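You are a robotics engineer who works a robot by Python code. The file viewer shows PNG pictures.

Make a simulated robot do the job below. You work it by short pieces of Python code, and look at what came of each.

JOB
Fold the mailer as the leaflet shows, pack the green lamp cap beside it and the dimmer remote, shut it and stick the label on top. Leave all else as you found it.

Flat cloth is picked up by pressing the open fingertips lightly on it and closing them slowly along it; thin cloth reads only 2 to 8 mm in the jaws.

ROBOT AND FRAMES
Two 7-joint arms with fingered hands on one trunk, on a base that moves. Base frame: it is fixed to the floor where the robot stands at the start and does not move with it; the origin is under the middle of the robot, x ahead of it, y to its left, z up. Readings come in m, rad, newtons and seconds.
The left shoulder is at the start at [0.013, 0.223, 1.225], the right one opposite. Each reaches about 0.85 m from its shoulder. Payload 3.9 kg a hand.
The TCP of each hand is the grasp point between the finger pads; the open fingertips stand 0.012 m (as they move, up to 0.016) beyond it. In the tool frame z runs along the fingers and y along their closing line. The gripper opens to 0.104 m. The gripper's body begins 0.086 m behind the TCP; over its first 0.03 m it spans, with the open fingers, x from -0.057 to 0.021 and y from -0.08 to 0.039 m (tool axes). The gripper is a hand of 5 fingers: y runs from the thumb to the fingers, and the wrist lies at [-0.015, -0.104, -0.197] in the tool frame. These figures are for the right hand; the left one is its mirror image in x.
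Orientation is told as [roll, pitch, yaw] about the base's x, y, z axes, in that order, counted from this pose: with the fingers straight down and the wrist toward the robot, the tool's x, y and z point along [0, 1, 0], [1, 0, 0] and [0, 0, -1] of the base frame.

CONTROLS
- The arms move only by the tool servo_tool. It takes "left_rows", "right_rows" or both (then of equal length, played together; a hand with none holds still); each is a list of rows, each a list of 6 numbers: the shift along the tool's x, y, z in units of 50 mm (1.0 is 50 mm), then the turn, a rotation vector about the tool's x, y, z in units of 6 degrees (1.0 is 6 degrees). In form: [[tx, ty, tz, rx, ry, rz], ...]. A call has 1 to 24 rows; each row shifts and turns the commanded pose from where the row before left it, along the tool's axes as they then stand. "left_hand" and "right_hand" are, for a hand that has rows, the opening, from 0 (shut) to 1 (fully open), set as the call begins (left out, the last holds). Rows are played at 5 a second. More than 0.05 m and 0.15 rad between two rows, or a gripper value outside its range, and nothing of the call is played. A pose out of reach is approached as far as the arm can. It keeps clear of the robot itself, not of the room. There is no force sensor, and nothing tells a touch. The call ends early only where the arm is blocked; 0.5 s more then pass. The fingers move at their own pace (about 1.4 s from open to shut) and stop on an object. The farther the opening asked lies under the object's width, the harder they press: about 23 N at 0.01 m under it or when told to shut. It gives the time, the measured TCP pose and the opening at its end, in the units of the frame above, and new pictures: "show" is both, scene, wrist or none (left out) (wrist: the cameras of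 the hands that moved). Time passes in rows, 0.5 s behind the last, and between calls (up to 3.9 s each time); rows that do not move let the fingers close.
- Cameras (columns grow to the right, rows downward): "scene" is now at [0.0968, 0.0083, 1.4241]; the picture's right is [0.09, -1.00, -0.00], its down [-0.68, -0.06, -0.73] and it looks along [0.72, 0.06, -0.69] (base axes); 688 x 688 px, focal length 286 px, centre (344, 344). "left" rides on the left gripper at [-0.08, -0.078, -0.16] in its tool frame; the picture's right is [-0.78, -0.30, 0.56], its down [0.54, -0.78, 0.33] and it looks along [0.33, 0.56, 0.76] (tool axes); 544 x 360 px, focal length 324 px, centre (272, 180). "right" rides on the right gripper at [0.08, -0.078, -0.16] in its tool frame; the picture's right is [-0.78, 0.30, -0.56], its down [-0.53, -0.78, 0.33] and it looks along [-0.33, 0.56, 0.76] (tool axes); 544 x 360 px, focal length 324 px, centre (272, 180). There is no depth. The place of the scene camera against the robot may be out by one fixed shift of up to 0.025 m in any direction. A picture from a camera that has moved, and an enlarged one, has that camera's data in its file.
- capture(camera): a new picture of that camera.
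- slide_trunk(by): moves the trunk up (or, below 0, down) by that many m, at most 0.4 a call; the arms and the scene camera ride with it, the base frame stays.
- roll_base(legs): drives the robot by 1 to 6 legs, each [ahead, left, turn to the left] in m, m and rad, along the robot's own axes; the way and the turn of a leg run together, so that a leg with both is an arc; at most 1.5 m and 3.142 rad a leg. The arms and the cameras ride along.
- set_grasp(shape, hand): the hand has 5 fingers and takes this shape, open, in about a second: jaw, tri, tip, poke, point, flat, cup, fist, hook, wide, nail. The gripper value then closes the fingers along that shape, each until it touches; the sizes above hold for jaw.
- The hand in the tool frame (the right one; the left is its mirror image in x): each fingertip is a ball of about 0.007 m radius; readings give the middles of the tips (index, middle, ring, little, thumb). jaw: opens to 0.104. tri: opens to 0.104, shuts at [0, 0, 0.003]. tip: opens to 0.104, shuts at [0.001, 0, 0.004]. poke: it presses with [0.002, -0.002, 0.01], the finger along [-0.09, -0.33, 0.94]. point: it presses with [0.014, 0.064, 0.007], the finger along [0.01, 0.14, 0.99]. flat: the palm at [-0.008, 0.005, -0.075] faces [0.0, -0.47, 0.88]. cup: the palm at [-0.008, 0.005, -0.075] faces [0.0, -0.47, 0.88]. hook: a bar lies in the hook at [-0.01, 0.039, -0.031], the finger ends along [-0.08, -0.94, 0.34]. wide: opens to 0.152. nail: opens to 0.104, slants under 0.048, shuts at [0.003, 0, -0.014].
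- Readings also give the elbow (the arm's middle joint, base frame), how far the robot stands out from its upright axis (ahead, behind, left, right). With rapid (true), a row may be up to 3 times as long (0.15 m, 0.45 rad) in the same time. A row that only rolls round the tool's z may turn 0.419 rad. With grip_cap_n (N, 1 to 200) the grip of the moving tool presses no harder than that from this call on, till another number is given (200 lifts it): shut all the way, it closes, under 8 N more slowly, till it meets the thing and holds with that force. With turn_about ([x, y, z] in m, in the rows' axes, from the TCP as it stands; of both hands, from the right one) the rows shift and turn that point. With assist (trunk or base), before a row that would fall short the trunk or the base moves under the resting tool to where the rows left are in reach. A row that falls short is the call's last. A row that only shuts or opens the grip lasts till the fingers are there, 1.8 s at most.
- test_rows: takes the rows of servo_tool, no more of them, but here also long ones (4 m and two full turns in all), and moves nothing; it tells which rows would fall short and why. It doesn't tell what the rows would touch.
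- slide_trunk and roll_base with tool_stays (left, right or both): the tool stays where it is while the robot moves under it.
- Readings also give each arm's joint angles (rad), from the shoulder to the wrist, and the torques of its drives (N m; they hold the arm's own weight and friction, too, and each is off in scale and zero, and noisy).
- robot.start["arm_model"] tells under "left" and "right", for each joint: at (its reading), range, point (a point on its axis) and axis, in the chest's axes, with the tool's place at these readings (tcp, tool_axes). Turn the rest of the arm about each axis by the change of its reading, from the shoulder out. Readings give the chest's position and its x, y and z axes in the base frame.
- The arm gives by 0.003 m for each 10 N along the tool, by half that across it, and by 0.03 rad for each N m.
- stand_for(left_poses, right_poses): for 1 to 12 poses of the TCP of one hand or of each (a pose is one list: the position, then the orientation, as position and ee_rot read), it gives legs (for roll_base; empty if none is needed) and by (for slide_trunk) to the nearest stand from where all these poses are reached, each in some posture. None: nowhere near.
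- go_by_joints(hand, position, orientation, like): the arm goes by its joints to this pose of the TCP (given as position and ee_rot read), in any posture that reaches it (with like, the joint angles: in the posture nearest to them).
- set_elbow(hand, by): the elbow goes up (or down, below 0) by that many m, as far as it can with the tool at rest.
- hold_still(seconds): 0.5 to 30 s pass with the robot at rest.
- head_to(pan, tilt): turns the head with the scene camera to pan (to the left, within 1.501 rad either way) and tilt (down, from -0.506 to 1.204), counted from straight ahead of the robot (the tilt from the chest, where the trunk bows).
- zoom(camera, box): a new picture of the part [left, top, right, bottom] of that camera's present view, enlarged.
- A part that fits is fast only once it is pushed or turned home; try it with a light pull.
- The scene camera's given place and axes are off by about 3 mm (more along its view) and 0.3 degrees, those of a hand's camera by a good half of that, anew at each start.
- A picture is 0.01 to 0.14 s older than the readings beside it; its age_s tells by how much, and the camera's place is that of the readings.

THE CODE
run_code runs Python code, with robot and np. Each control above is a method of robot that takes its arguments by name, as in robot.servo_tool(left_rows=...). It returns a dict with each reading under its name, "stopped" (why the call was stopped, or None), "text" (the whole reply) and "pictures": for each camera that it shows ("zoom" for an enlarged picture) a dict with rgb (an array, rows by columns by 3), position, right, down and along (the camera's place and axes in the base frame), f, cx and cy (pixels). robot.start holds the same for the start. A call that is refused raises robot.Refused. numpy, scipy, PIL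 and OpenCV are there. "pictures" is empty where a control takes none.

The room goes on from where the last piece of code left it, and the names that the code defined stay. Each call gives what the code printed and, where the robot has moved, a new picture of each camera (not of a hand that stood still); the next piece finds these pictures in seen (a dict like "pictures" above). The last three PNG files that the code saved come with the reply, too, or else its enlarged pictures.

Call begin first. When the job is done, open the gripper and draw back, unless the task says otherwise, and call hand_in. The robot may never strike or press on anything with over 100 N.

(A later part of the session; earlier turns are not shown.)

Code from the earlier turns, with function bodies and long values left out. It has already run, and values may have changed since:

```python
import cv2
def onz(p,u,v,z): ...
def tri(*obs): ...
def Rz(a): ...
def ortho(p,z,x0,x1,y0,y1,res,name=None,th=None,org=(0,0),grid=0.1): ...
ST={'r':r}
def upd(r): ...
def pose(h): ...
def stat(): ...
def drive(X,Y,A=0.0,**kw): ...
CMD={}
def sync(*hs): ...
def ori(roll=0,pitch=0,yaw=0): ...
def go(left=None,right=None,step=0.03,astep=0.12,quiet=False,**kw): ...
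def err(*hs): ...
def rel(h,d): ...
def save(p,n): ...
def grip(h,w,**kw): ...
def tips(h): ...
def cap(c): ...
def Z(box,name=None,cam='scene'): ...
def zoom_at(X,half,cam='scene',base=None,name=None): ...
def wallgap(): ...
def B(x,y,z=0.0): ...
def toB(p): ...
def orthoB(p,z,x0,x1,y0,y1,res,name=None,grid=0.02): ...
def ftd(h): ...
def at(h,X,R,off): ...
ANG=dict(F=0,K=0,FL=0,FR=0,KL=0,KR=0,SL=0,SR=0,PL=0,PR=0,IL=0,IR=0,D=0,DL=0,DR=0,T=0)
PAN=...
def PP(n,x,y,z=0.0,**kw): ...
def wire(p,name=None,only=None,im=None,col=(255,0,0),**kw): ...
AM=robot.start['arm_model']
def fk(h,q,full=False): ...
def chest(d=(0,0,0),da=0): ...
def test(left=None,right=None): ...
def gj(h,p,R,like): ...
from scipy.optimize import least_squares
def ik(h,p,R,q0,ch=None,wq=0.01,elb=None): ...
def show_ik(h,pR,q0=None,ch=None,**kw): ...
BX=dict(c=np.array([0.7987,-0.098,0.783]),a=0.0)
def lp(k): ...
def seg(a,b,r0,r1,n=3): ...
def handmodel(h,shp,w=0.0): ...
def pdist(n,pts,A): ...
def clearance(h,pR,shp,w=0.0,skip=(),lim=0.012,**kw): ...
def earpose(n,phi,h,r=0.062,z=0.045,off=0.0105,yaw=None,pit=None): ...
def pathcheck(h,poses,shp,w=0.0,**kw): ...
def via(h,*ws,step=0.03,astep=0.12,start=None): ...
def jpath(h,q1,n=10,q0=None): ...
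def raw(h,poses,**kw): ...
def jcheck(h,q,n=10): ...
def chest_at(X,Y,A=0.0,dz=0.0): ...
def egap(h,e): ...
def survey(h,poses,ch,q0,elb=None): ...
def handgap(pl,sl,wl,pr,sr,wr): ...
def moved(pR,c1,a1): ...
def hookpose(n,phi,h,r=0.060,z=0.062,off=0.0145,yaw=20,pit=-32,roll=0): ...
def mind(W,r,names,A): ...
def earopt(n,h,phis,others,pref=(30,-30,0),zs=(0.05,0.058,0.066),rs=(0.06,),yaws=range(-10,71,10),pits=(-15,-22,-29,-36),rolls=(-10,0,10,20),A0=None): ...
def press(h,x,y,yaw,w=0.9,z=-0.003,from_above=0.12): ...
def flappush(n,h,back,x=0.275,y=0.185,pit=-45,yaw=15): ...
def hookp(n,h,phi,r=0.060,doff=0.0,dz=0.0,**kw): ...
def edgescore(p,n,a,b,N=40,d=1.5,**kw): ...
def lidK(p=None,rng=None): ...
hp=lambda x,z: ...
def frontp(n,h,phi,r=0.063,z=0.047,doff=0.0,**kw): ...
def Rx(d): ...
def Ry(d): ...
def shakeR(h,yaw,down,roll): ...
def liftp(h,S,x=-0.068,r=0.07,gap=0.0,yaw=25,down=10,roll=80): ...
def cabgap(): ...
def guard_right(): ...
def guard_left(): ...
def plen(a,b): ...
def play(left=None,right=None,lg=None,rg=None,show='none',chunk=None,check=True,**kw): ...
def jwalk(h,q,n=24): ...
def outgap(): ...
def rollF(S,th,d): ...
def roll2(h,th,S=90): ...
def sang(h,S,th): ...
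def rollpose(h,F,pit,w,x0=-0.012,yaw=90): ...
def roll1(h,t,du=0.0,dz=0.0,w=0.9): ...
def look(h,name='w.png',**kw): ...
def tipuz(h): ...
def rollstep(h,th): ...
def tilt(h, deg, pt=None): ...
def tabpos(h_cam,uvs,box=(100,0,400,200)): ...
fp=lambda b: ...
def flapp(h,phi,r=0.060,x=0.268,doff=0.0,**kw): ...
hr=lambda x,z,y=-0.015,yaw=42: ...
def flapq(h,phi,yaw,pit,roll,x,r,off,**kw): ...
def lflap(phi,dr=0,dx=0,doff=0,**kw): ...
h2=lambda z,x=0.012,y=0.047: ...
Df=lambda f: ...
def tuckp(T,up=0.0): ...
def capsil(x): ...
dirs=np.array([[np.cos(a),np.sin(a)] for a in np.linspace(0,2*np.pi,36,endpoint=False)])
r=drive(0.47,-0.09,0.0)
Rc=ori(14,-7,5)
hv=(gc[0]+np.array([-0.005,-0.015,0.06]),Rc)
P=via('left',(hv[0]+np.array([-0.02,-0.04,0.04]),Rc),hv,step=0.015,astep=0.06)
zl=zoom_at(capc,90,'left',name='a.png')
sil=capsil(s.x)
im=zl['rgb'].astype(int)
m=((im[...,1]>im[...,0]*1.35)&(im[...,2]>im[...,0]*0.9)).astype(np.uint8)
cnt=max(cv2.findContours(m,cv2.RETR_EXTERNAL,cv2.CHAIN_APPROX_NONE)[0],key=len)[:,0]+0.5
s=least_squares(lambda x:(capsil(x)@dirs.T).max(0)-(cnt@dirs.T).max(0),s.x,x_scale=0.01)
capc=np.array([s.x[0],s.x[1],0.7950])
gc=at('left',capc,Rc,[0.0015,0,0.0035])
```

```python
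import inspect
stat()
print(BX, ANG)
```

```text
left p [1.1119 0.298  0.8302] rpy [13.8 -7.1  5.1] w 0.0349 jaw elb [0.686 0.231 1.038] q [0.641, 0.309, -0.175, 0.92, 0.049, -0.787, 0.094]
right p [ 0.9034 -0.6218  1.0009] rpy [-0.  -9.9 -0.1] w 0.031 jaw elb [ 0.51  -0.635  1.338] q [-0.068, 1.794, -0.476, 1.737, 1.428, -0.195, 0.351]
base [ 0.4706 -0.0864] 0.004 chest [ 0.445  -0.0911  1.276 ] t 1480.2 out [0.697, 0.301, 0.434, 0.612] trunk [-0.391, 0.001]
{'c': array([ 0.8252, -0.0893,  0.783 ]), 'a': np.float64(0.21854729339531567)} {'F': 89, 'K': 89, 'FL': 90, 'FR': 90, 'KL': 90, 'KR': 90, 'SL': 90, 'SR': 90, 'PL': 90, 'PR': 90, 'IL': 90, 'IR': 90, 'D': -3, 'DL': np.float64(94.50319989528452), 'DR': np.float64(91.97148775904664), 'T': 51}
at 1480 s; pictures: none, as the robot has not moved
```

```python
s=cap('scene'); save(s['rgb'],'s.png')
l=cap('left'); save(l['rgb'],'l.png')
zoom_at(pose('left')[0],60,'scene',base=s,name='z.png')
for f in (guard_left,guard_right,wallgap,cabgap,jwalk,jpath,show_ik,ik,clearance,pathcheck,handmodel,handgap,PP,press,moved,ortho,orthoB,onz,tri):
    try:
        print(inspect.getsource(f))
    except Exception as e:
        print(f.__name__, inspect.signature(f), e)
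print(PAN)
```

```text
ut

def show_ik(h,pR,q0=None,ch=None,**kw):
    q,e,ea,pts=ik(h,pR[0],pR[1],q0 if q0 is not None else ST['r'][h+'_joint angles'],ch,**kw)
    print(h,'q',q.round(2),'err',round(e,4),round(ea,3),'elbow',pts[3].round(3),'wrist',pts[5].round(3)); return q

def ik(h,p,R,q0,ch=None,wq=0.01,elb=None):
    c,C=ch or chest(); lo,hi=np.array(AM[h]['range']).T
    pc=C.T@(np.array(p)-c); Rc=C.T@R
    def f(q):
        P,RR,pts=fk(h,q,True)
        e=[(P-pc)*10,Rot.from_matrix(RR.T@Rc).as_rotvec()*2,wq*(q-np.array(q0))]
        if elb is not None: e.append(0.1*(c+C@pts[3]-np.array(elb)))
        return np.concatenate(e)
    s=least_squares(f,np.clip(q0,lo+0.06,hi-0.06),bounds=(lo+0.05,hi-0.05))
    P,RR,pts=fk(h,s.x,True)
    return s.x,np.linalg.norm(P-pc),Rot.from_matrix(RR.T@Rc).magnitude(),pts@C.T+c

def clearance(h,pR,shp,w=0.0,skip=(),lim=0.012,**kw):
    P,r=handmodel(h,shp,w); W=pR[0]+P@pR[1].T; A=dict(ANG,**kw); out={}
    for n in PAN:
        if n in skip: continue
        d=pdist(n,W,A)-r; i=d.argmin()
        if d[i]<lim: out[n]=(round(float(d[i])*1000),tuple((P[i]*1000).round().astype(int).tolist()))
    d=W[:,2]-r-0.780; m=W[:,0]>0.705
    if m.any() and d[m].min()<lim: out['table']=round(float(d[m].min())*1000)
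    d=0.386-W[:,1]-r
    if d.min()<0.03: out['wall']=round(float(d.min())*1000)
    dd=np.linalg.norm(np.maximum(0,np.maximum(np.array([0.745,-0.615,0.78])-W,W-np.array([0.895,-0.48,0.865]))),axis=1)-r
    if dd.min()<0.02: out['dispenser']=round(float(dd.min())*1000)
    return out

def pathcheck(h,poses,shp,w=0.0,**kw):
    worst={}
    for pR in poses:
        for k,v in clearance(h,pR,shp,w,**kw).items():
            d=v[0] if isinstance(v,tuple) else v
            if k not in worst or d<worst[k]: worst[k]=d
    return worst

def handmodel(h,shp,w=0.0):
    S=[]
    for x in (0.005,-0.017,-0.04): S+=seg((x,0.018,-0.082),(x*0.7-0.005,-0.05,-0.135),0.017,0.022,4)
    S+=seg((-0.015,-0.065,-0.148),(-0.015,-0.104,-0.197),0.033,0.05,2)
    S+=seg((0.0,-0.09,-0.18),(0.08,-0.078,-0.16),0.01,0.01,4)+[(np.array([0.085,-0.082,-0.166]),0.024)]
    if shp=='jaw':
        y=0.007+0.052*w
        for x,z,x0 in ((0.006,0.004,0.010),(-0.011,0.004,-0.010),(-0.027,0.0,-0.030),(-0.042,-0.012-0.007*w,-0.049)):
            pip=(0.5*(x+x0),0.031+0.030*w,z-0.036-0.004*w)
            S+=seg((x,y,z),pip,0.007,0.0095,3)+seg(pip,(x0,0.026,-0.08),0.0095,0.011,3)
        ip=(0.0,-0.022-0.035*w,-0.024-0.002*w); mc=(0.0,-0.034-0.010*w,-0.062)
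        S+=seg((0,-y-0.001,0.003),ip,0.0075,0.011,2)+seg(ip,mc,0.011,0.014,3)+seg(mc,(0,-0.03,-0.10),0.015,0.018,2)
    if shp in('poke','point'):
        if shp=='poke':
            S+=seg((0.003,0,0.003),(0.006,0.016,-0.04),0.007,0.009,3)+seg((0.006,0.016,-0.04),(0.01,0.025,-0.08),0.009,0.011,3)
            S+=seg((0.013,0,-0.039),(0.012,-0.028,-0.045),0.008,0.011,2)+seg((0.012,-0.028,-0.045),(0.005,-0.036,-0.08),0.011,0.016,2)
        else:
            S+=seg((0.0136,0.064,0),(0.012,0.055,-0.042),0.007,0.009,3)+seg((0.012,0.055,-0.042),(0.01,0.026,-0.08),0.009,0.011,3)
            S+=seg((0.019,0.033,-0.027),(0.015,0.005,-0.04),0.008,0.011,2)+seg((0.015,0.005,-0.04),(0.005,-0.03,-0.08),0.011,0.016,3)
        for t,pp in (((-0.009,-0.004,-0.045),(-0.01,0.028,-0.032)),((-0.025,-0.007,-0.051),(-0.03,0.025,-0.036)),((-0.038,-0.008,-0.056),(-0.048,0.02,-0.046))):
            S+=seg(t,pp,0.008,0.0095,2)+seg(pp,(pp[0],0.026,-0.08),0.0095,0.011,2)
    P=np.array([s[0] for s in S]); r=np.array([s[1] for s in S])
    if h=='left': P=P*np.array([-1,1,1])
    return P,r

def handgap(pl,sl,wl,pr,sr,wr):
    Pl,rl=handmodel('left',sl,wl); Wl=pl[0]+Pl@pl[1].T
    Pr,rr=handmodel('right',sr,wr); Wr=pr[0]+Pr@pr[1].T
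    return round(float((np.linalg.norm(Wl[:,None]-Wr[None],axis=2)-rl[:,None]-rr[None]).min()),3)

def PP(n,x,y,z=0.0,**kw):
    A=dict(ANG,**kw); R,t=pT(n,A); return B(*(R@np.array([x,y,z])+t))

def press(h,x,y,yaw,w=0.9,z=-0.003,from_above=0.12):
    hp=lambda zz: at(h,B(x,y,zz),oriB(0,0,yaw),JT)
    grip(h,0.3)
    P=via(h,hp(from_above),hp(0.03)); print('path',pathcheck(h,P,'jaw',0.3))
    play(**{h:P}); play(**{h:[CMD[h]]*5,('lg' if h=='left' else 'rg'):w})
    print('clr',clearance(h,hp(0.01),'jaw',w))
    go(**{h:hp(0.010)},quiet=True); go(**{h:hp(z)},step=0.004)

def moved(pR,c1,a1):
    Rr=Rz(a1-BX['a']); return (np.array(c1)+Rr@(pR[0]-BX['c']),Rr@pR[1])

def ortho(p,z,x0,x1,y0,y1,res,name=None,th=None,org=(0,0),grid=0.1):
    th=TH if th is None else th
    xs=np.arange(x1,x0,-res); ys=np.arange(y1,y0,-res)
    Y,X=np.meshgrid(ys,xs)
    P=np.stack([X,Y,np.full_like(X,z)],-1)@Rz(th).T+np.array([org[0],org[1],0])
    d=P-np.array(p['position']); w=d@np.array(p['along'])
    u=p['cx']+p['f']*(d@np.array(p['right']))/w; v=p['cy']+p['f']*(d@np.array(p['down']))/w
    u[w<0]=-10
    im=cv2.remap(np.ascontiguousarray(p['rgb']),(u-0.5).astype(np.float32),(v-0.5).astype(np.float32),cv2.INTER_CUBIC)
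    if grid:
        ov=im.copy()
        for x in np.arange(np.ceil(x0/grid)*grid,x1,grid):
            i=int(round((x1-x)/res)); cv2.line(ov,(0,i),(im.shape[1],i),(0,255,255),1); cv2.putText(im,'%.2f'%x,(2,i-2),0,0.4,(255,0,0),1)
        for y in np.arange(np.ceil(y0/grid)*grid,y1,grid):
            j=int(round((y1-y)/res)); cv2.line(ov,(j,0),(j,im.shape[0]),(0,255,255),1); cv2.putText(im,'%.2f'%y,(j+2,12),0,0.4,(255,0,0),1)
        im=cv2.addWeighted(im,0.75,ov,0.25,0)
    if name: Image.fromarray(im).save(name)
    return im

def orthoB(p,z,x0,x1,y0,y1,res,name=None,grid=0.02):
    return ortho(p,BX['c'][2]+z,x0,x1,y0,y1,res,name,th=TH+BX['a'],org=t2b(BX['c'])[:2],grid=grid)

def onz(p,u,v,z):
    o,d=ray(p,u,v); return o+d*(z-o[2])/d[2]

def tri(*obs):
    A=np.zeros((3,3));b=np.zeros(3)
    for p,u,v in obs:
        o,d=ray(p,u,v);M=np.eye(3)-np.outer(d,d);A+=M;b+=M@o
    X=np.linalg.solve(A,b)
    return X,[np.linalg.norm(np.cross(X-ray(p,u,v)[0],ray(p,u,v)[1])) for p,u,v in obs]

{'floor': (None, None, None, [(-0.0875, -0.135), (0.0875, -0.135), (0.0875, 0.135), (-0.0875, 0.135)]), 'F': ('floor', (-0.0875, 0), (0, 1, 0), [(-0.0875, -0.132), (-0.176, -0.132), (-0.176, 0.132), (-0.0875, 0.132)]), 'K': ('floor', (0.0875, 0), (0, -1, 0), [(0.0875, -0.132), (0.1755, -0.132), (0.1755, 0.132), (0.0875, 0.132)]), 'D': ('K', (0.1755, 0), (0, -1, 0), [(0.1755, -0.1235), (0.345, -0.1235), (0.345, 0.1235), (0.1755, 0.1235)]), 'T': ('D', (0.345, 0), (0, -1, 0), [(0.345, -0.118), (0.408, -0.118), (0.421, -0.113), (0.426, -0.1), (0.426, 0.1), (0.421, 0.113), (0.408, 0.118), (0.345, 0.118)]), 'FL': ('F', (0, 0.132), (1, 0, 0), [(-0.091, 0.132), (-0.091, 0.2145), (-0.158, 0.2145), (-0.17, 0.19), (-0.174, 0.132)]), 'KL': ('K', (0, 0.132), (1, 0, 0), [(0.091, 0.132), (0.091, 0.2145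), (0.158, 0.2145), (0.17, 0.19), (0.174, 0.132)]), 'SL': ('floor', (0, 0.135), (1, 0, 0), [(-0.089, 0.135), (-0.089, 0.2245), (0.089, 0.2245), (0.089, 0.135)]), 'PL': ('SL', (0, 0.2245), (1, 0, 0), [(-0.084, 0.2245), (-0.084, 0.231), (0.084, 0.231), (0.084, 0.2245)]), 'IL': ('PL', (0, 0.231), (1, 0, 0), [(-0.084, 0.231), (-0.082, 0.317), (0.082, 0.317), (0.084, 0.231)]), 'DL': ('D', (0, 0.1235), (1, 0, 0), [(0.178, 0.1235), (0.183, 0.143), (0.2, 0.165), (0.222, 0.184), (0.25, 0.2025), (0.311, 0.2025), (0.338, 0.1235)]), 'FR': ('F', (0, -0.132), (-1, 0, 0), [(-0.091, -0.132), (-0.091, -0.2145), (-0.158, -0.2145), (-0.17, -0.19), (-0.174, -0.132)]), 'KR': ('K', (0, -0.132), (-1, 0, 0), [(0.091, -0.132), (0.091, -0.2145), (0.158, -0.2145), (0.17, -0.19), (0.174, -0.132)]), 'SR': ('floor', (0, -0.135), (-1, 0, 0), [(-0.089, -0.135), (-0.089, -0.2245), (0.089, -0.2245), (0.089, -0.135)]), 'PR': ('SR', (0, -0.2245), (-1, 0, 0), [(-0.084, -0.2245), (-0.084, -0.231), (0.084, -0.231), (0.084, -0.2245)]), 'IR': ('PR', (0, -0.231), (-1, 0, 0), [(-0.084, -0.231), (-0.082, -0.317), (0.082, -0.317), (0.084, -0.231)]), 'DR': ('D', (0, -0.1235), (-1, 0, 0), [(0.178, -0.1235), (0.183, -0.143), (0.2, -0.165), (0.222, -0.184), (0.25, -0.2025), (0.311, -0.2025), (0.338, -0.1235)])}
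at 1480 s; pictures: s.png, l.png, z.png
```

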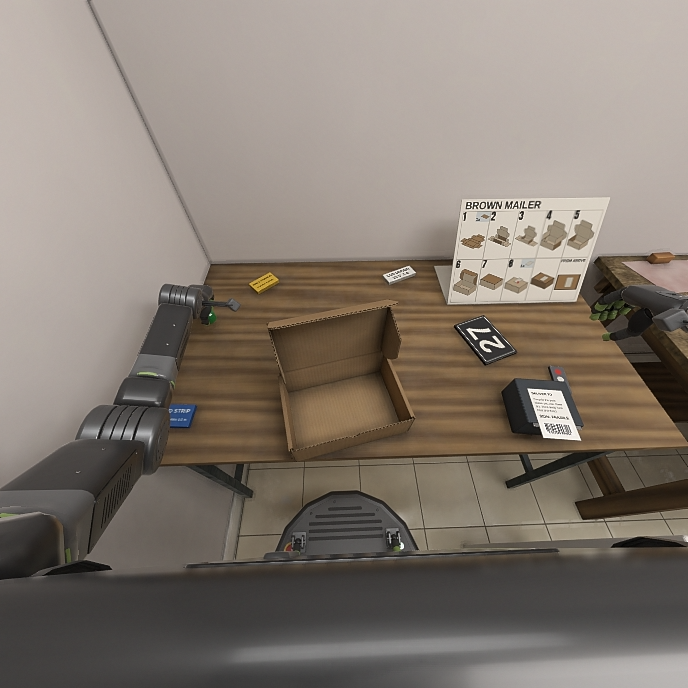

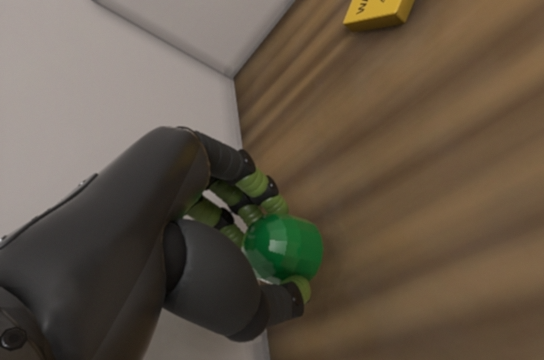

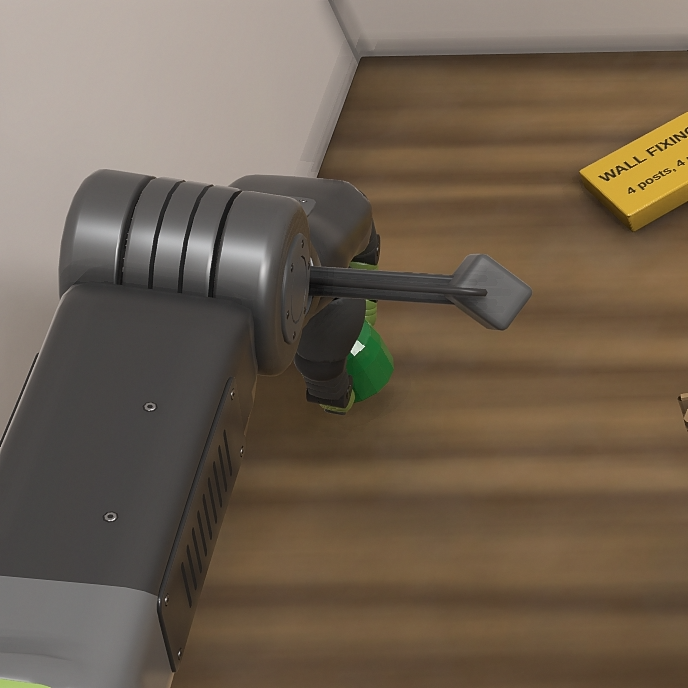

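```python
Z([445,190,615,310],'a.png','scene'); Z([500,250,590,305],'b.png','scene'); Z([445,250,535,305],'c.png','scene')
```

```text
at 1480 s; pictures: a.png, b.png, c.png
```

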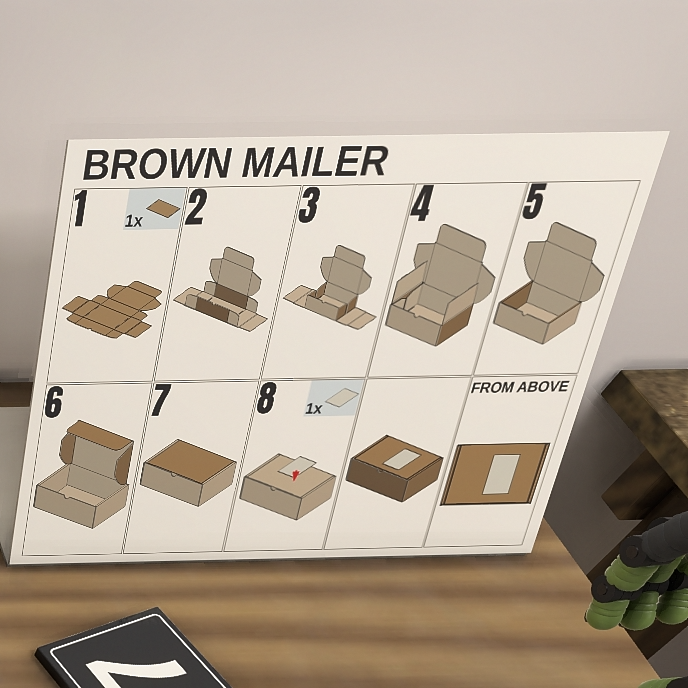

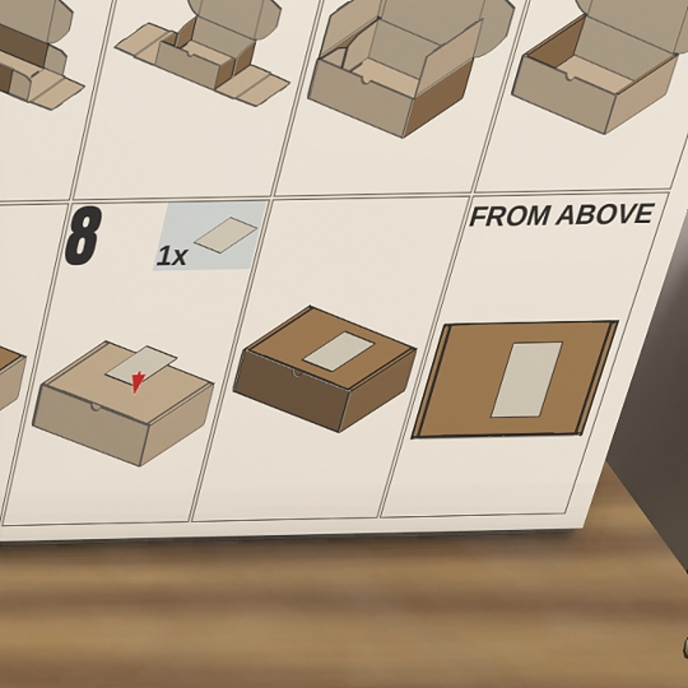

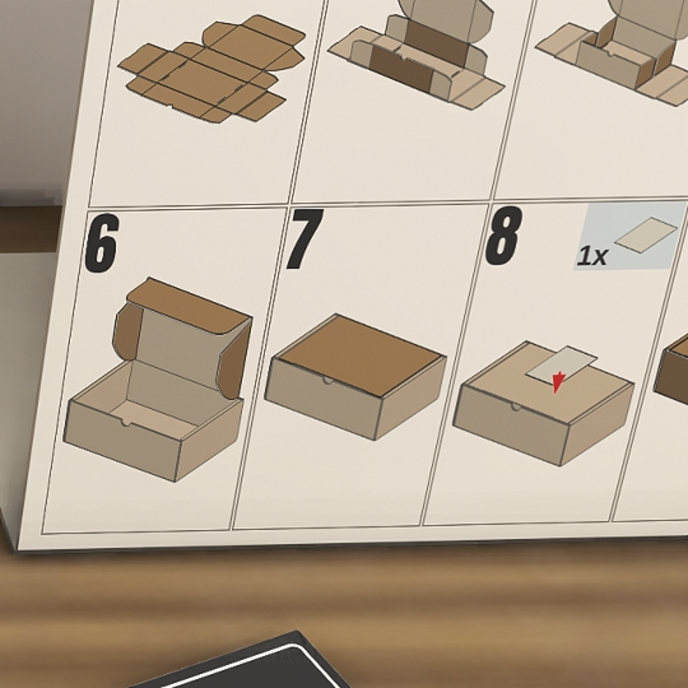

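```python
Rc=CMD['left'][1]
go(left=((1.09,0.27,0.87),Rc),step=0.012)
print(outgap(),wallgap())
OFFC=[0.0015,0,0.0035]
Rd=Rz(BX['a']+np.radians(-25))@ori(14,-7,0)
ch=chest_at(0.40,-0.0865,0)
w1=((1.02,0.27,0.92),Rc); w2=((0.86,0.22,0.93),Rc); w3=at('left',B(-0.05,0.18,0.135),Rd,OFFC); w4=at('left',B(-0.03,0.035,0.135),Rd,OFFC); w5=at('left',B(0.005,0.035,0.06),Rd,OFFC); w6=at('left',B(0.005,0.035,0.016),Rd,OFFC)
st=(np.array([1.02,0.27,0.87]),Rc)
P=via('left',w1,w2,w3,w4,w5,w6,start=st)
print(pathcheck('left',P,'jaw',0.34), clearance('left',w6,'jaw',0.6))
survey('left',P[::2],ch,ST['r']['left_joint angles'])
```

```text
left at [1.0873 0.2711 0.87  ] err mm [-2.7  1.1  0. ] deg [-0.2 -0.2  0.1] w 0.0349 elb [0.661 0.229 1.019]
0.06644500771304729 0.09065095235304166
{'DL': 9, 'floor': 5, 'table': 8} {'floor': (4, (0, -39, 3)), 'table': 7}
[ 0.57  0.33 -0.16  1.27  0.04 -1.07  0.12] 0.0 0.0 elb [0.597 0.234 1.025] gap 0.086 wr [0.896 0.226 1.076]
[ 0.5   0.35 -0.15  1.47  0.05 -1.2   0.13] 0.0 0.0 elb [0.58  0.241 1.015] gap 0.079 wr [0.869 0.218 1.102]
[ 0.35  0.36 -0.13  1.72  0.02 -1.31  0.17] 0.0 0.0 elb [0.537 0.245 0.994] gap 0.075 wr [0.816 0.201 1.106]
[ 0.2   0.36 -0.11  1.94 -0.   -1.39  0.2 ] 0.0 0.0 elb [0.495 0.246 0.98 ] gap 0.074 wr [0.763 0.184 1.109]
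[ 0.09  0.35 -0.14  2.11 -0.04 -1.44  0.22] 0.0 0.0 elb [0.46  0.243 0.971] gap 0.077 wr [0.716 0.16  1.11 ]
[-0.    0.33 -0.22  2.23 -0.08 -1.45  0.22] 0.0 0.0 elb [0.432 0.236 0.966] gap 0.084 wr [0.678 0.13  1.107]
[-0.08  0.31 -0.32  2.33 -0.15 -1.45  0.22] 0.0 0.0 elb [0.406 0.227 0.963] gap 0.093 wr [0.641 0.099 1.104]
[-0.16  0.29 -0.44  2.4  -0.24 -1.45  0.21] 0.0 0.0 elb [0.381 0.217 0.962] gap 0.103 wr [0.605 0.069 1.102]
[-0.05  0.14 -0.57  2.28 -0.37 -1.5   0.22] 0.0 0.0 elb [0.413 0.168 0.951] gap 0.152 wr [0.625 0.014 1.102]
[ 0.04  0.01 -0.66  2.14 -0.47 -1.52  0.25] 0.0 0.0 elb [0.441 0.123 0.95 ] gap 0.197 wr [ 0.646 -0.041  1.102]
[ 0.07 -0.04 -0.68  1.98 -0.49 -1.43  0.3 ] 0.0 0.0 elb [0.453 0.109 0.952] gap 0.211 wr [ 0.667 -0.066  1.077]
[ 0.09 -0.01 -0.65  1.82 -0.47 -1.27  0.37] 0.0 0.0 elb [0.457 0.118 0.952] gap 0.202 wr [ 0.69  -0.061  1.027]
[ 0.06  0.   -0.65  1.7  -0.5  -1.14  0.44] 0.0 0.0 elb [0.451 0.122 0.951] gap 0.198 wr [ 0.69  -0.061  0.983]
at 1482 s; pictures: scene, left
```

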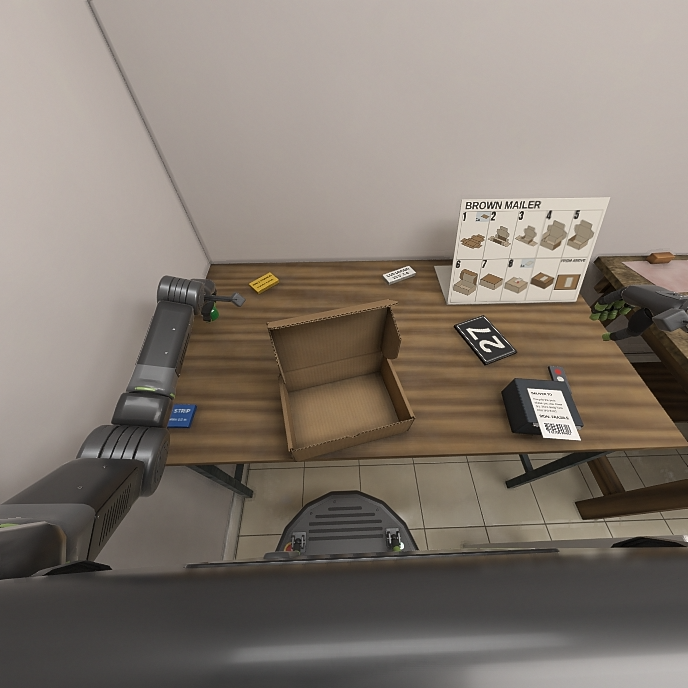

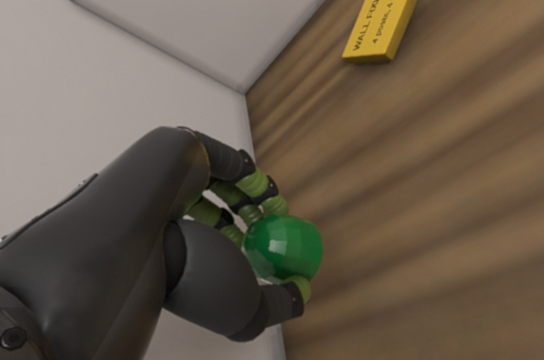

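```python
drive(0.35,-0.0865,0); sync('left','right'); stat(); print(outgap(),cabgap())
Rt=Rz(BX['a']+np.radians(-25))@ori(14,-15,0)
w1=((0.93,0.25,0.92),Rc); w2=((0.84,0.20,0.93),Rt); w3=at('left',B(-0.06,0.18,0.13),Rt,OFFC); w4=at('left',B(-0.045,0.035,0.13),Rt,OFFC); w5=at('left',B(0.005,0.035,0.06),Rd,OFFC)
P=via('left',w1,w2,w3,w4,w5)
print(pathcheck('left',P,'jaw',0.34,lim=0.03))
survey('left',P[::2],chest(),ST['r']['left_joint angles']); print(test(left=P))
```

```text
left p [0.97   0.2676 0.87  ] rpy [13.8 -7.1  4.8] w 0.0354 jaw elb [0.542 0.229 1.019] q [0.546, 0.316, -0.164, 1.223, 0.028, -0.998, 0.131]
right p [ 0.7804 -0.625   1.0008] rpy [ 0.1 -9.9 -0.5] w 0.031 jaw elb [ 0.386 -0.636  1.34 ] q [-0.068, 1.794, -0.476, 1.737, 1.426, -0.195, 0.351]
base [ 0.3532 -0.0864] -0.001 chest [ 0.325  -0.0919  1.275 ] t 1484.2 out [0.674, 0.301, 0.408, 0.612] trunk [-0.391, 0.001]
0.0663686173879553 0.32559999999999995
{'F': 29, 'SL': 27, 'PL': 23, 'IL': 27, 'DL': 27}
[ 0.51  0.33 -0.16  1.34  0.03 -1.08  0.14] 0.0 0.0 elb [0.534 0.234 1.014] gap 0.086 wr [0.832 0.219 1.067]
[ 0.46  0.34 -0.14  1.54  0.03 -1.23  0.15] 0.0 0.0 elb [0.52  0.238 1.006] gap 0.082 wr [0.806 0.206 1.101]
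[ 0.27  0.4  -0.13  1.8   0.13 -1.19  0.1 ] 0.0 0.0 elb [0.465 0.257 0.989] gap 0.063 wr [0.743 0.202 1.097]
[ 0.09  0.47 -0.11  2.    0.22 -1.1   0.05] 0.0 0.0 elb [0.412 0.277 0.985] gap 0.043 wr [0.685 0.2   1.091]
[-0.    0.39 -0.16  2.13  0.08 -1.15  0.1 ] 0.0 0.0 elb [0.384 0.253 0.971] gap 0.067 wr [0.647 0.157 1.087]
[-0.1   0.3  -0.25  2.24 -0.09 -1.19  0.14] 0.0 0.0 elb [0.354 0.225 0.961] gap 0.095 wr [0.609 0.115 1.082]
[-0.19  0.22 -0.36  2.31 -0.28 -1.2   0.18] 0.0 0.0 elb [0.322 0.195 0.957] gap 0.125 wr [0.571 0.072 1.077]
[-0.1   0.08 -0.48  2.2  -0.42 -1.24  0.19] 0.0 0.0 elb [0.349 0.147 0.948] gap 0.173 wr [0.59  0.016 1.077]
[-0.03 -0.06 -0.57  2.07 -0.54 -1.25  0.22] 0.0 0.0 elb [0.373 0.103 0.949] gap 0.217 wr [ 0.608 -0.039  1.077]
[ 0.06 -0.12 -0.57  1.89 -0.54 -1.23  0.24] 0.0 0.0 elb [0.4   0.083 0.953] gap 0.237 wr [ 0.641 -0.065  1.061]
[ 0.16 -0.12 -0.5   1.67 -0.46 -1.18  0.24] 0.0 0.0 elb [0.432 0.083 0.958] gap 0.237 wr [ 0.69  -0.061  1.027]
{}
at 1484 s; pictures: scene, right, left
```

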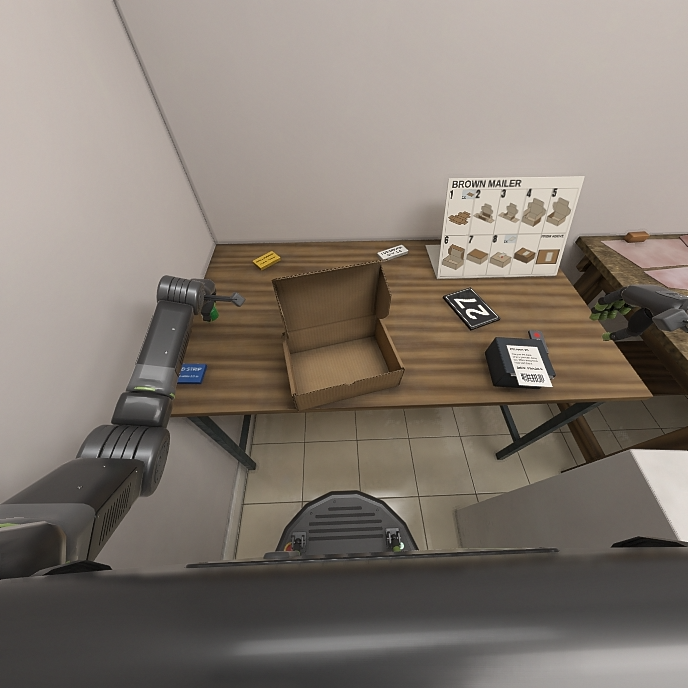

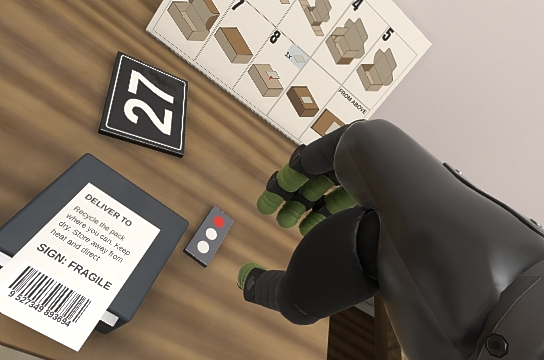

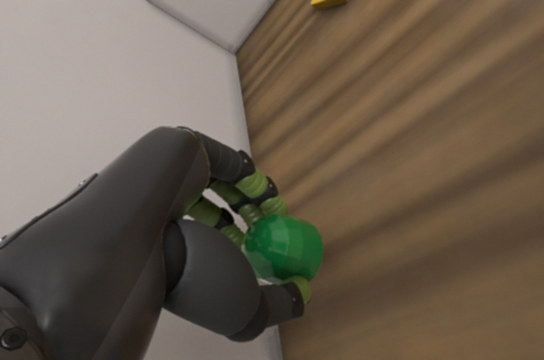

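```python
RP1=seen['right']
R1=ori(12,-12,5)
w1=((0.93,0.24,0.92),Rc); w2=((0.82,0.17,0.925),R1); w3=at('left',B(-0.06,0.16,0.13),R1,OFFC); w4=at('left',B(-0.045,0.035,0.13),Rt,OFFC)
P=via('left',w1,w2,w3,w4,step=0.015)
print(pathcheck('left',P,'jaw',0.34,lim=0.03))
play(left=P); err('left'); print(wallgap())
```

```text
{'SL': 28, 'PL': 25, 'F': 29, 'IL': 27, 'DL': 28}
left at [ 0.7733 -0.0663  0.9129] err mm [ 0.9  0.6 -3. ] deg [-0.  -0.2  0.1] w 0.0351 elb [0.462 0.173 0.965]
0.14723600032568507
at 1497 s; pictures: scene, left
```

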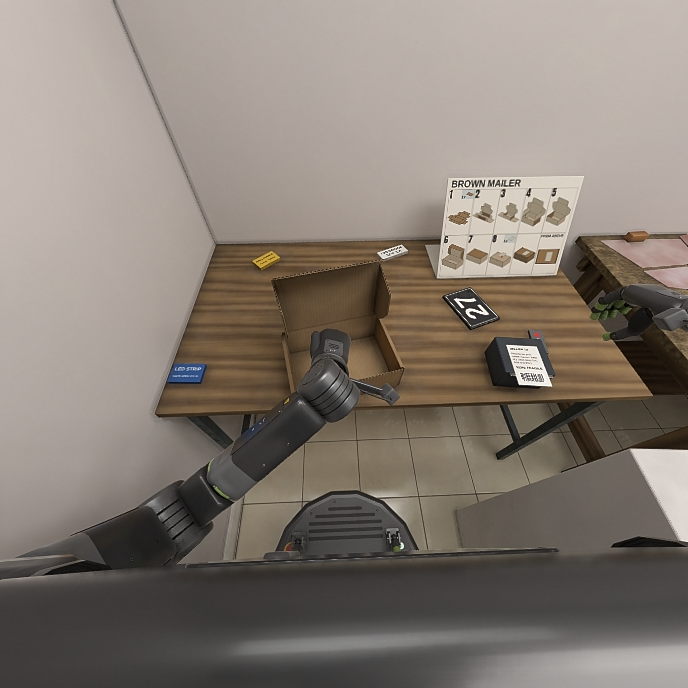

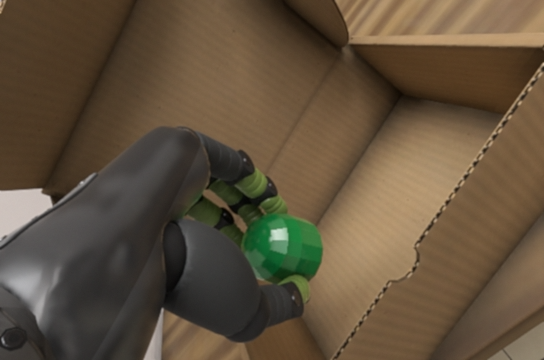

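```python
w5=at('left',B(0.01,0.045,0.06),Rd,OFFC); w6=at('left',B(0.01,0.045,0.024),Rd,OFFC)
P=via('left',w5,w6,step=0.012)
print(pathcheck('left',P,'jaw',0.34,lim=0.03), clearance('left',w6,'jaw',0.6,lim=0.03))
play(left=P); err('left'); print(toB(pose('left')[0]))
l=cap('left'); wire(l,'l.png',only=['floor','F','K','IR','IL'])
```

```text
{'D': 27, 'floor': 13, 'table': 16, 'K': 27} {'floor': (12, (0, -39, 3)), 'K': (22, (46, 49, -55)), 'D': (21, (46, 49, -55)), 'table': 15}
left at [ 0.8243 -0.0451  0.8075] err mm [-0.1  0.2 -2.5] deg [-0.2 -0.4 -0. ] w 0.0351 elb [0.482 0.169 0.969]
[0.0087 0.0433 0.0245]
at 1500 s; pictures: scene, left, l.png
```

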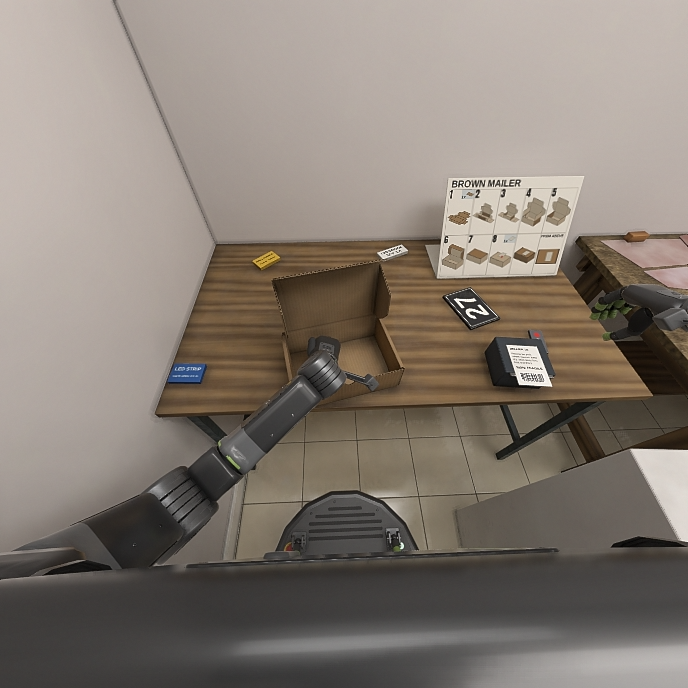

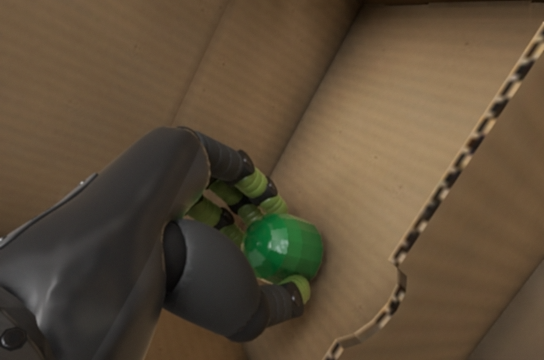

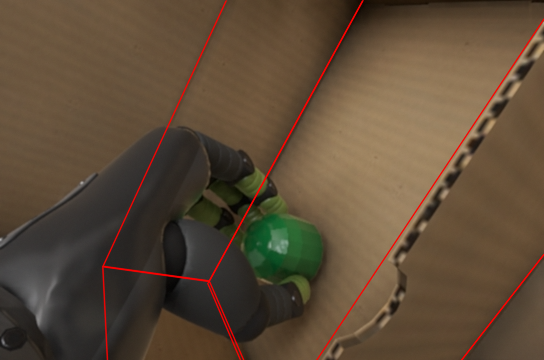

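```python
w7=at('left',B(0.01,0.045,0.0175),Rd,OFFC)
go(left=w7,step=0.003)
play(left=[CMD['left']]*4,lg=0.6); print(ST['r']['left_opening'] if 'left_opening' in ST['r'] else '')
play(left=[CMD['left']]*2,lg=0.62,grip_cap_n=200)
w8=at('left',B(0.005,0.045,0.06),Rd,OFFC)
print(pathcheck('left',via('left',w8,w4),'jaw',0.62,lim=0.03))
go(left=w8,step=0.012)
```

```text
left at [ 0.8242 -0.0456  0.8017] err mm [-0.1 -0.3 -1.8] deg [-0.2 -0.4  0.1] w 0.0351 elb [0.479 0.169 0.971]

{'floor': 26, 'K': 26, 'D': 24, 'table': 29, 'F': 19}
left at [ 0.8198 -0.0465  0.8428] err mm [ 0.3 -0.1 -3.2] deg [-0.2 -0.4 -0. ] w 0.0636 elb [0.486 0.172 0.973]
at 1505 s; pictures: scene, left
```

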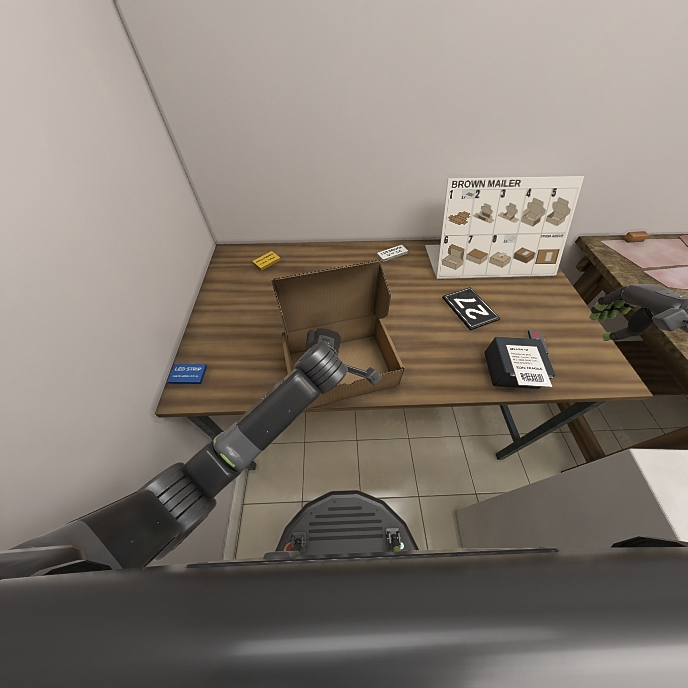

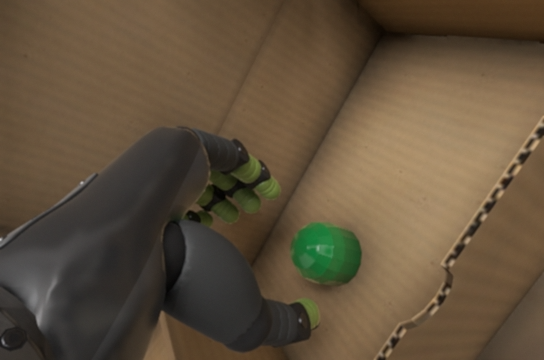

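```python
grip('left',0.3)
wa=at('left',B(-0.015,0.045,0.12),Rd,OFFC)
P=via('left',wa,w4,w3,((0.84,0.17,0.93),ori(8,-12,5)),step=0.02)
print(pathcheck('left',P,'jaw',0.3,lim=0.03))
play(left=P); stat(); print(wallgap(),outgap())
print(AM['right']['range'])
```

```text
{'DL': 29, 'PL': 25, 'SL': 29, 'IL': 28}
left elbow gap 0.064 -> 0.143
left elbow gap 0.071 -> 0.139
left p [0.838  0.1702 0.9305] rpy [  8.3 -11.9   4.8] w 0.0307 jaw elb [0.43  0.181 0.957] q [0.15, 0.157, -0.065, 1.99, -0.103, -1.306, 0.15]
right p [ 0.779  -0.6261  1.001 ] rpy [ 0.1 -9.9 -0.5] w 0.031 jaw elb [ 0.386 -0.636  1.34 ] q [-0.068, 1.792, -0.476, 1.737, 1.419, -0.197, 0.356]
base [ 0.3532 -0.0864] -0.001 chest [ 0.3238 -0.0932  1.2768] t 1518.1 out [0.538, 0.301, 0.326, 0.613] trunk [-0.391, 0.001]
0.13921633835133104 0.1483686173879553
[[-1.15192, 2.96706], [-0.40143, 2.56563], [-2.56563, 2.56563], [0.03491, 2.51327], [-2.86234, 2.86234], [-2.00713, 2.00713], [-3.00197, 3.00197]]
at 1518 s; pictures: scene, left
```

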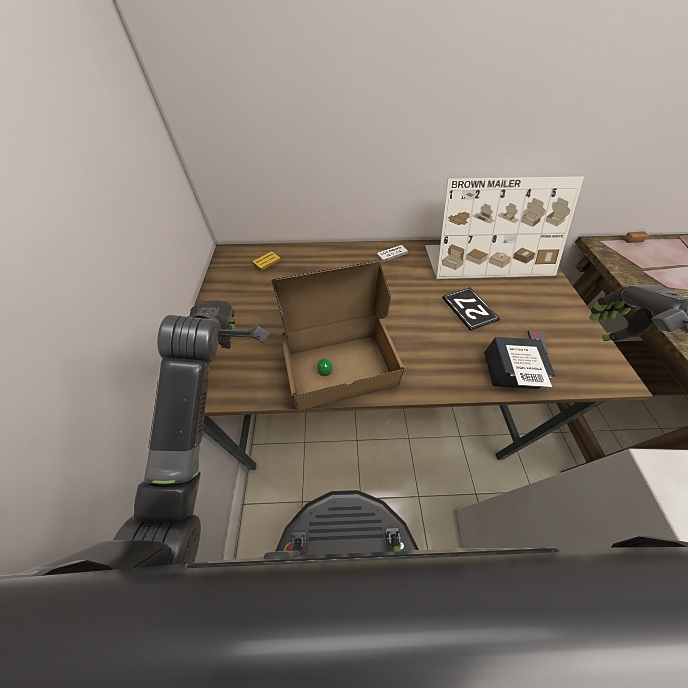

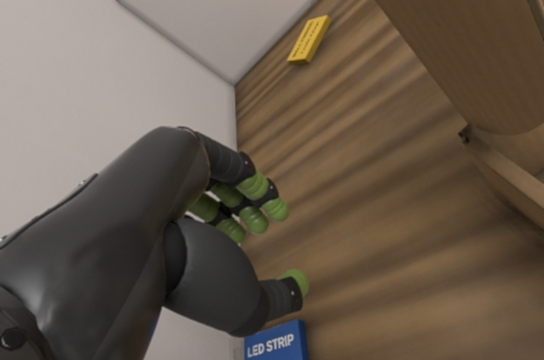

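```python
pl=CMD['left']
print(pathcheck('left',[(pl[0]+np.array([d,0,0]),pl[1]) for d in np.arange(0,0.13,0.02)],'jaw',0.3,lim=0.08))
ch=chest_at(0.47,-0.0865,0)
Rr=ori(0,0,-9.7)
poses=[((0.90,-0.626,1.0),ori(0,-10,0)),((0.898,-0.66,0.93),Rr),((0.898,-0.66,0.86),Rr),((0.898,-0.66,0.792),Rr)]
poses=[(np.array(p),R) for p,R in poses]
survey('right',poses,ch,ST['r']['right_joint angles'])
print()
survey('right',poses,ch,[0.3,1.0,-0.3,1.5,0.8,-0.6,0.2],elb=[0.55,-0.55,1.1])
print(clearance('right',poses[-1],'jaw',1.0,lim=0.03))
```

```text
{'DL': 15, 'T': -7, 'D': 21}
[-0.08  1.77 -0.45  1.72  1.47 -0.21  0.28] 0.0 0.0 elb [ 0.502 -0.639  1.331] gap 0.311 wr [ 0.763 -0.641  1.176]
[ 0.16  1.43 -0.47  1.51  1.26 -0.62  0.29] 0.0 0.0 elb [ 0.506 -0.639  1.224] gap 0.204 wr [ 0.792 -0.657  1.127]
[ 0.17  1.27 -0.52  1.38  1.18 -0.55  0.23] 0.0 0.0 elb [ 0.515 -0.626  1.174] gap 0.154 wr [ 0.792 -0.657  1.057]
[ 0.21  1.11 -0.57  1.19  1.18 -0.47  0.08] 0.0 0.0 elb [ 0.528 -0.604  1.128] gap 0.108 wr [ 0.792 -0.657  0.989]

[-0.07  0.89  0.45  1.72  1.04 -1.14 -0.18] 0.0 0.0 elb [ 0.484 -0.576  1.077] gap 0.057 wr [ 0.763 -0.641  1.176]
[ 0.05  0.86  0.31  1.51  0.87 -1.17 -0.09] 0.0 0.0 elb [ 0.509 -0.567  1.068] gap 0.048 wr [ 0.793 -0.657  1.127]
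[ 0.02  0.84  0.19  1.38  0.89 -0.96 -0.12] 0.0 0.0 elb [ 0.505 -0.563  1.062] gap 0.042 wr [ 0.793 -0.657  1.057]
[ 0.07  0.85 -0.02  1.19  0.97 -0.73 -0.16] 0.0 0.0 elb [ 0.514 -0.562  1.062] gap 0.042 wr [ 0.793 -0.657  0.989]
{'table': 1}
at 1518 s; pictures: none, as the robot has not moved
```

```python
pl=(np.array([0.82,0.215,0.90]),ori(0,-12,5))
print(pathcheck('left',[(pl[0]+np.array([d,0,0]),pl[1]) for d in np.arange(0,0.13,0.02)],'jaw',0.3,lim=0.08))
go(left=pl,step=0.015); print(wallgap(),outgap())
upd(robot.set_elbow(hand='right',by=-0.10)); stat(); print(cabgap())
RP2=cap('right')
```

```text
{'DL': 59, 'T': 66, 'D': 69}
left at [0.8201 0.2173 0.9005] err mm [0.1 2.3 0.5] deg [ 0.   0.1 -0.1] w 0.0307 elb [0.39  0.234 0.964]
0.08551379379263319 0.09136861738795532
left p [0.8193 0.2158 0.8992] rpy [  0.2 -11.9   4.9] w 0.0307 jaw elb [0.393 0.236 0.963] q [0.031, 0.321, 0.054, 1.977, 0.208, -1.162, 0.171]
right p [ 0.7792 -0.6238  0.999 ] rpy [ 0.  -9.9 -0.5] w 0.031 jaw elb [ 0.35  -0.643  1.253] q [1.909, 1.677, -2.166, 1.742, 1.351, -0.511, 0.182]
base [ 0.3532 -0.0864] -0.001 chest [ 0.3246 -0.091   1.2701] t 1523.2 out [0.518, 0.307, 0.387, 0.611] trunk [-0.384, 0.008]
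0.23869999999999997
at 1523 s; pictures: scene, left
```

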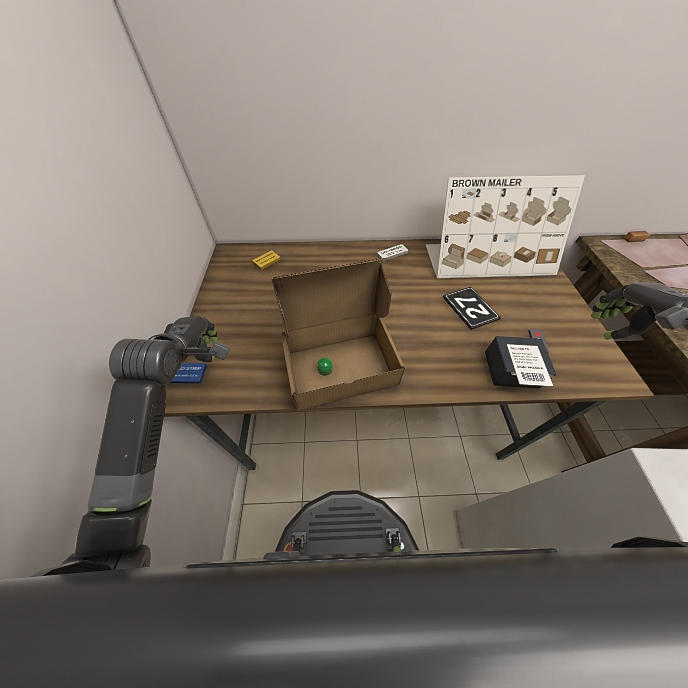

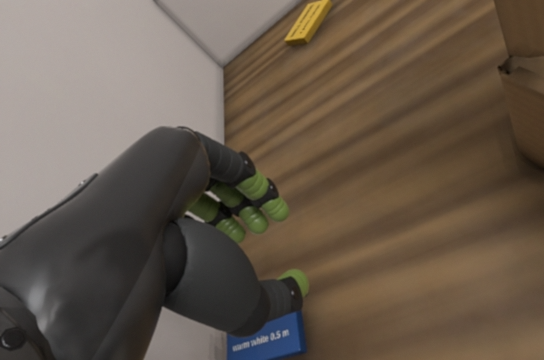

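```python
sync('right')
q0=np.array(ST['r']['right_joint angles'])
q1=show_ik('right',CMD['right'],q0=[0.0,1.3,0.0,1.74,1.3,-0.7,0.1],elb=[0.37,-0.63,1.19])
c,C=chest()
for k in range(0,11,2):
    q=q0+(q1-q0)*k/10; P_,R_,pts=fk('right',q,True); print((c+C@P_).round(3),(c+C@pts[3]).round(3))
```

```text
right q [-0.43  1.24  0.42  1.74  1.24 -0.78  0.05] err 0.0 0.0 elbow [ 0.34  -0.626  1.174] wrist [ 0.642 -0.638  1.175]
[ 0.78  -0.623  1.001] [ 0.35  -0.641  1.254]
[ 0.807 -0.606  1.027] [ 0.376 -0.642  1.267]
[ 0.832 -0.571  1.032] [ 0.401 -0.639  1.255]
[ 0.839 -0.548  1.023] [ 0.407 -0.636  1.225]
[ 0.824 -0.563  1.009] [ 0.386 -0.631  1.191]
[ 0.779 -0.624  0.999] [ 0.34  -0.626  1.174]
at 1523 s; pictures: none, as the robot has not moved
```

```python
gj('right',*CMD['right'],q1); stat(); print(cabgap())
```

```text
{}
left p [0.8193 0.2156 0.9013] rpy [  0.2 -12.    4.9] w 0.0307 jaw elb [0.396 0.24  0.957] q [0.033, 0.323, 0.054, 1.981, 0.209, -1.164, 0.173]
right p [ 0.7794 -0.6232  0.9982] rpy [ 0.2 -9.9 -0.5] w 0.031 jaw elb [ 0.341 -0.628  1.178] q [-0.428, 1.257, 0.414, 1.735, 1.244, -0.77, 0.056]
base [ 0.3532 -0.0864] -0.001 chest [ 0.3242 -0.0911  1.2703] t 1528.0 out [0.518, 0.307, 0.387, 0.61] trunk [-0.384, 0.008]
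0.16360000000000002
at 1528 s; pictures: scene
```

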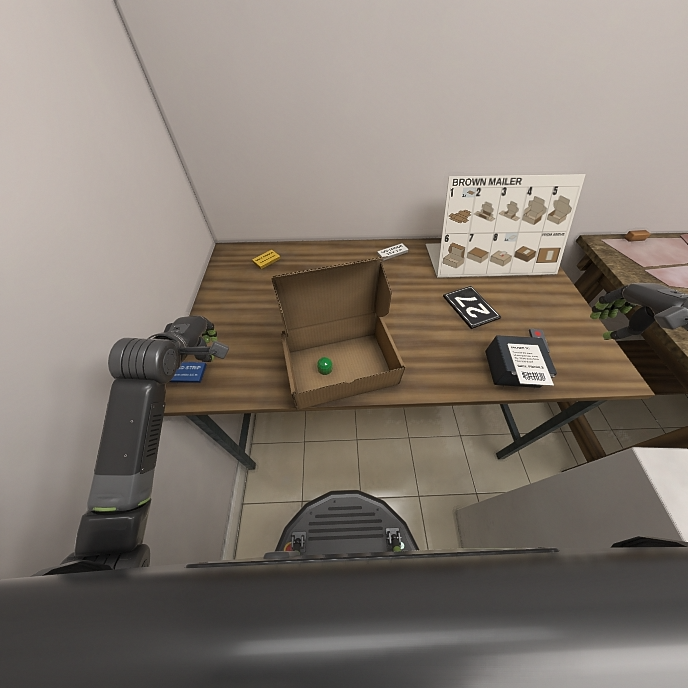

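```python
sync('left','right')
LZ1=Z([0,140,272,320+40],'lz1.png','right')
LF1=cap('right')
drive(0.47,-0.0865,0); sync('left','right'); stat(); print(cabgap(),outgap())
Rr=ori(0,0,-9.7)
go(right=((0.898,-0.6634,0.90),Rr),step=0.015,rg=1.0); print(cabgap())
```

```text
left p [0.939  0.2132 0.8997] rpy [  0.1 -12.    4.6] w 0.0307 jaw elb [0.514 0.235 0.96 ] q [0.033, 0.323, 0.054, 1.981, 0.209, -1.164, 0.173]
right p [ 0.8952 -0.6244  0.9976] rpy [ 0.1 -9.7 -0.7] w 0.031 jaw elb [ 0.456 -0.626  1.18 ] q [-0.426, 1.258, 0.41, 1.735, 1.244, -0.77, 0.058]
base [ 0.4693 -0.089 ] -0.008 chest [ 0.441  -0.0925  1.2701] t 1529.8 out [0.519, 0.306, 0.388, 0.61] trunk [-0.384, 0.007]
0.1659 0.08900241708753714
right at [ 0.8976 -0.6657  0.901 ] err mm [-0.4 -2.3  1. ] deg [-0.2  0.1  0. ] w 0.0968 elb [ 0.497 -0.615  1.15 ]
0.1357
at 1532 s; pictures: scene, right, left, lz1.png
```

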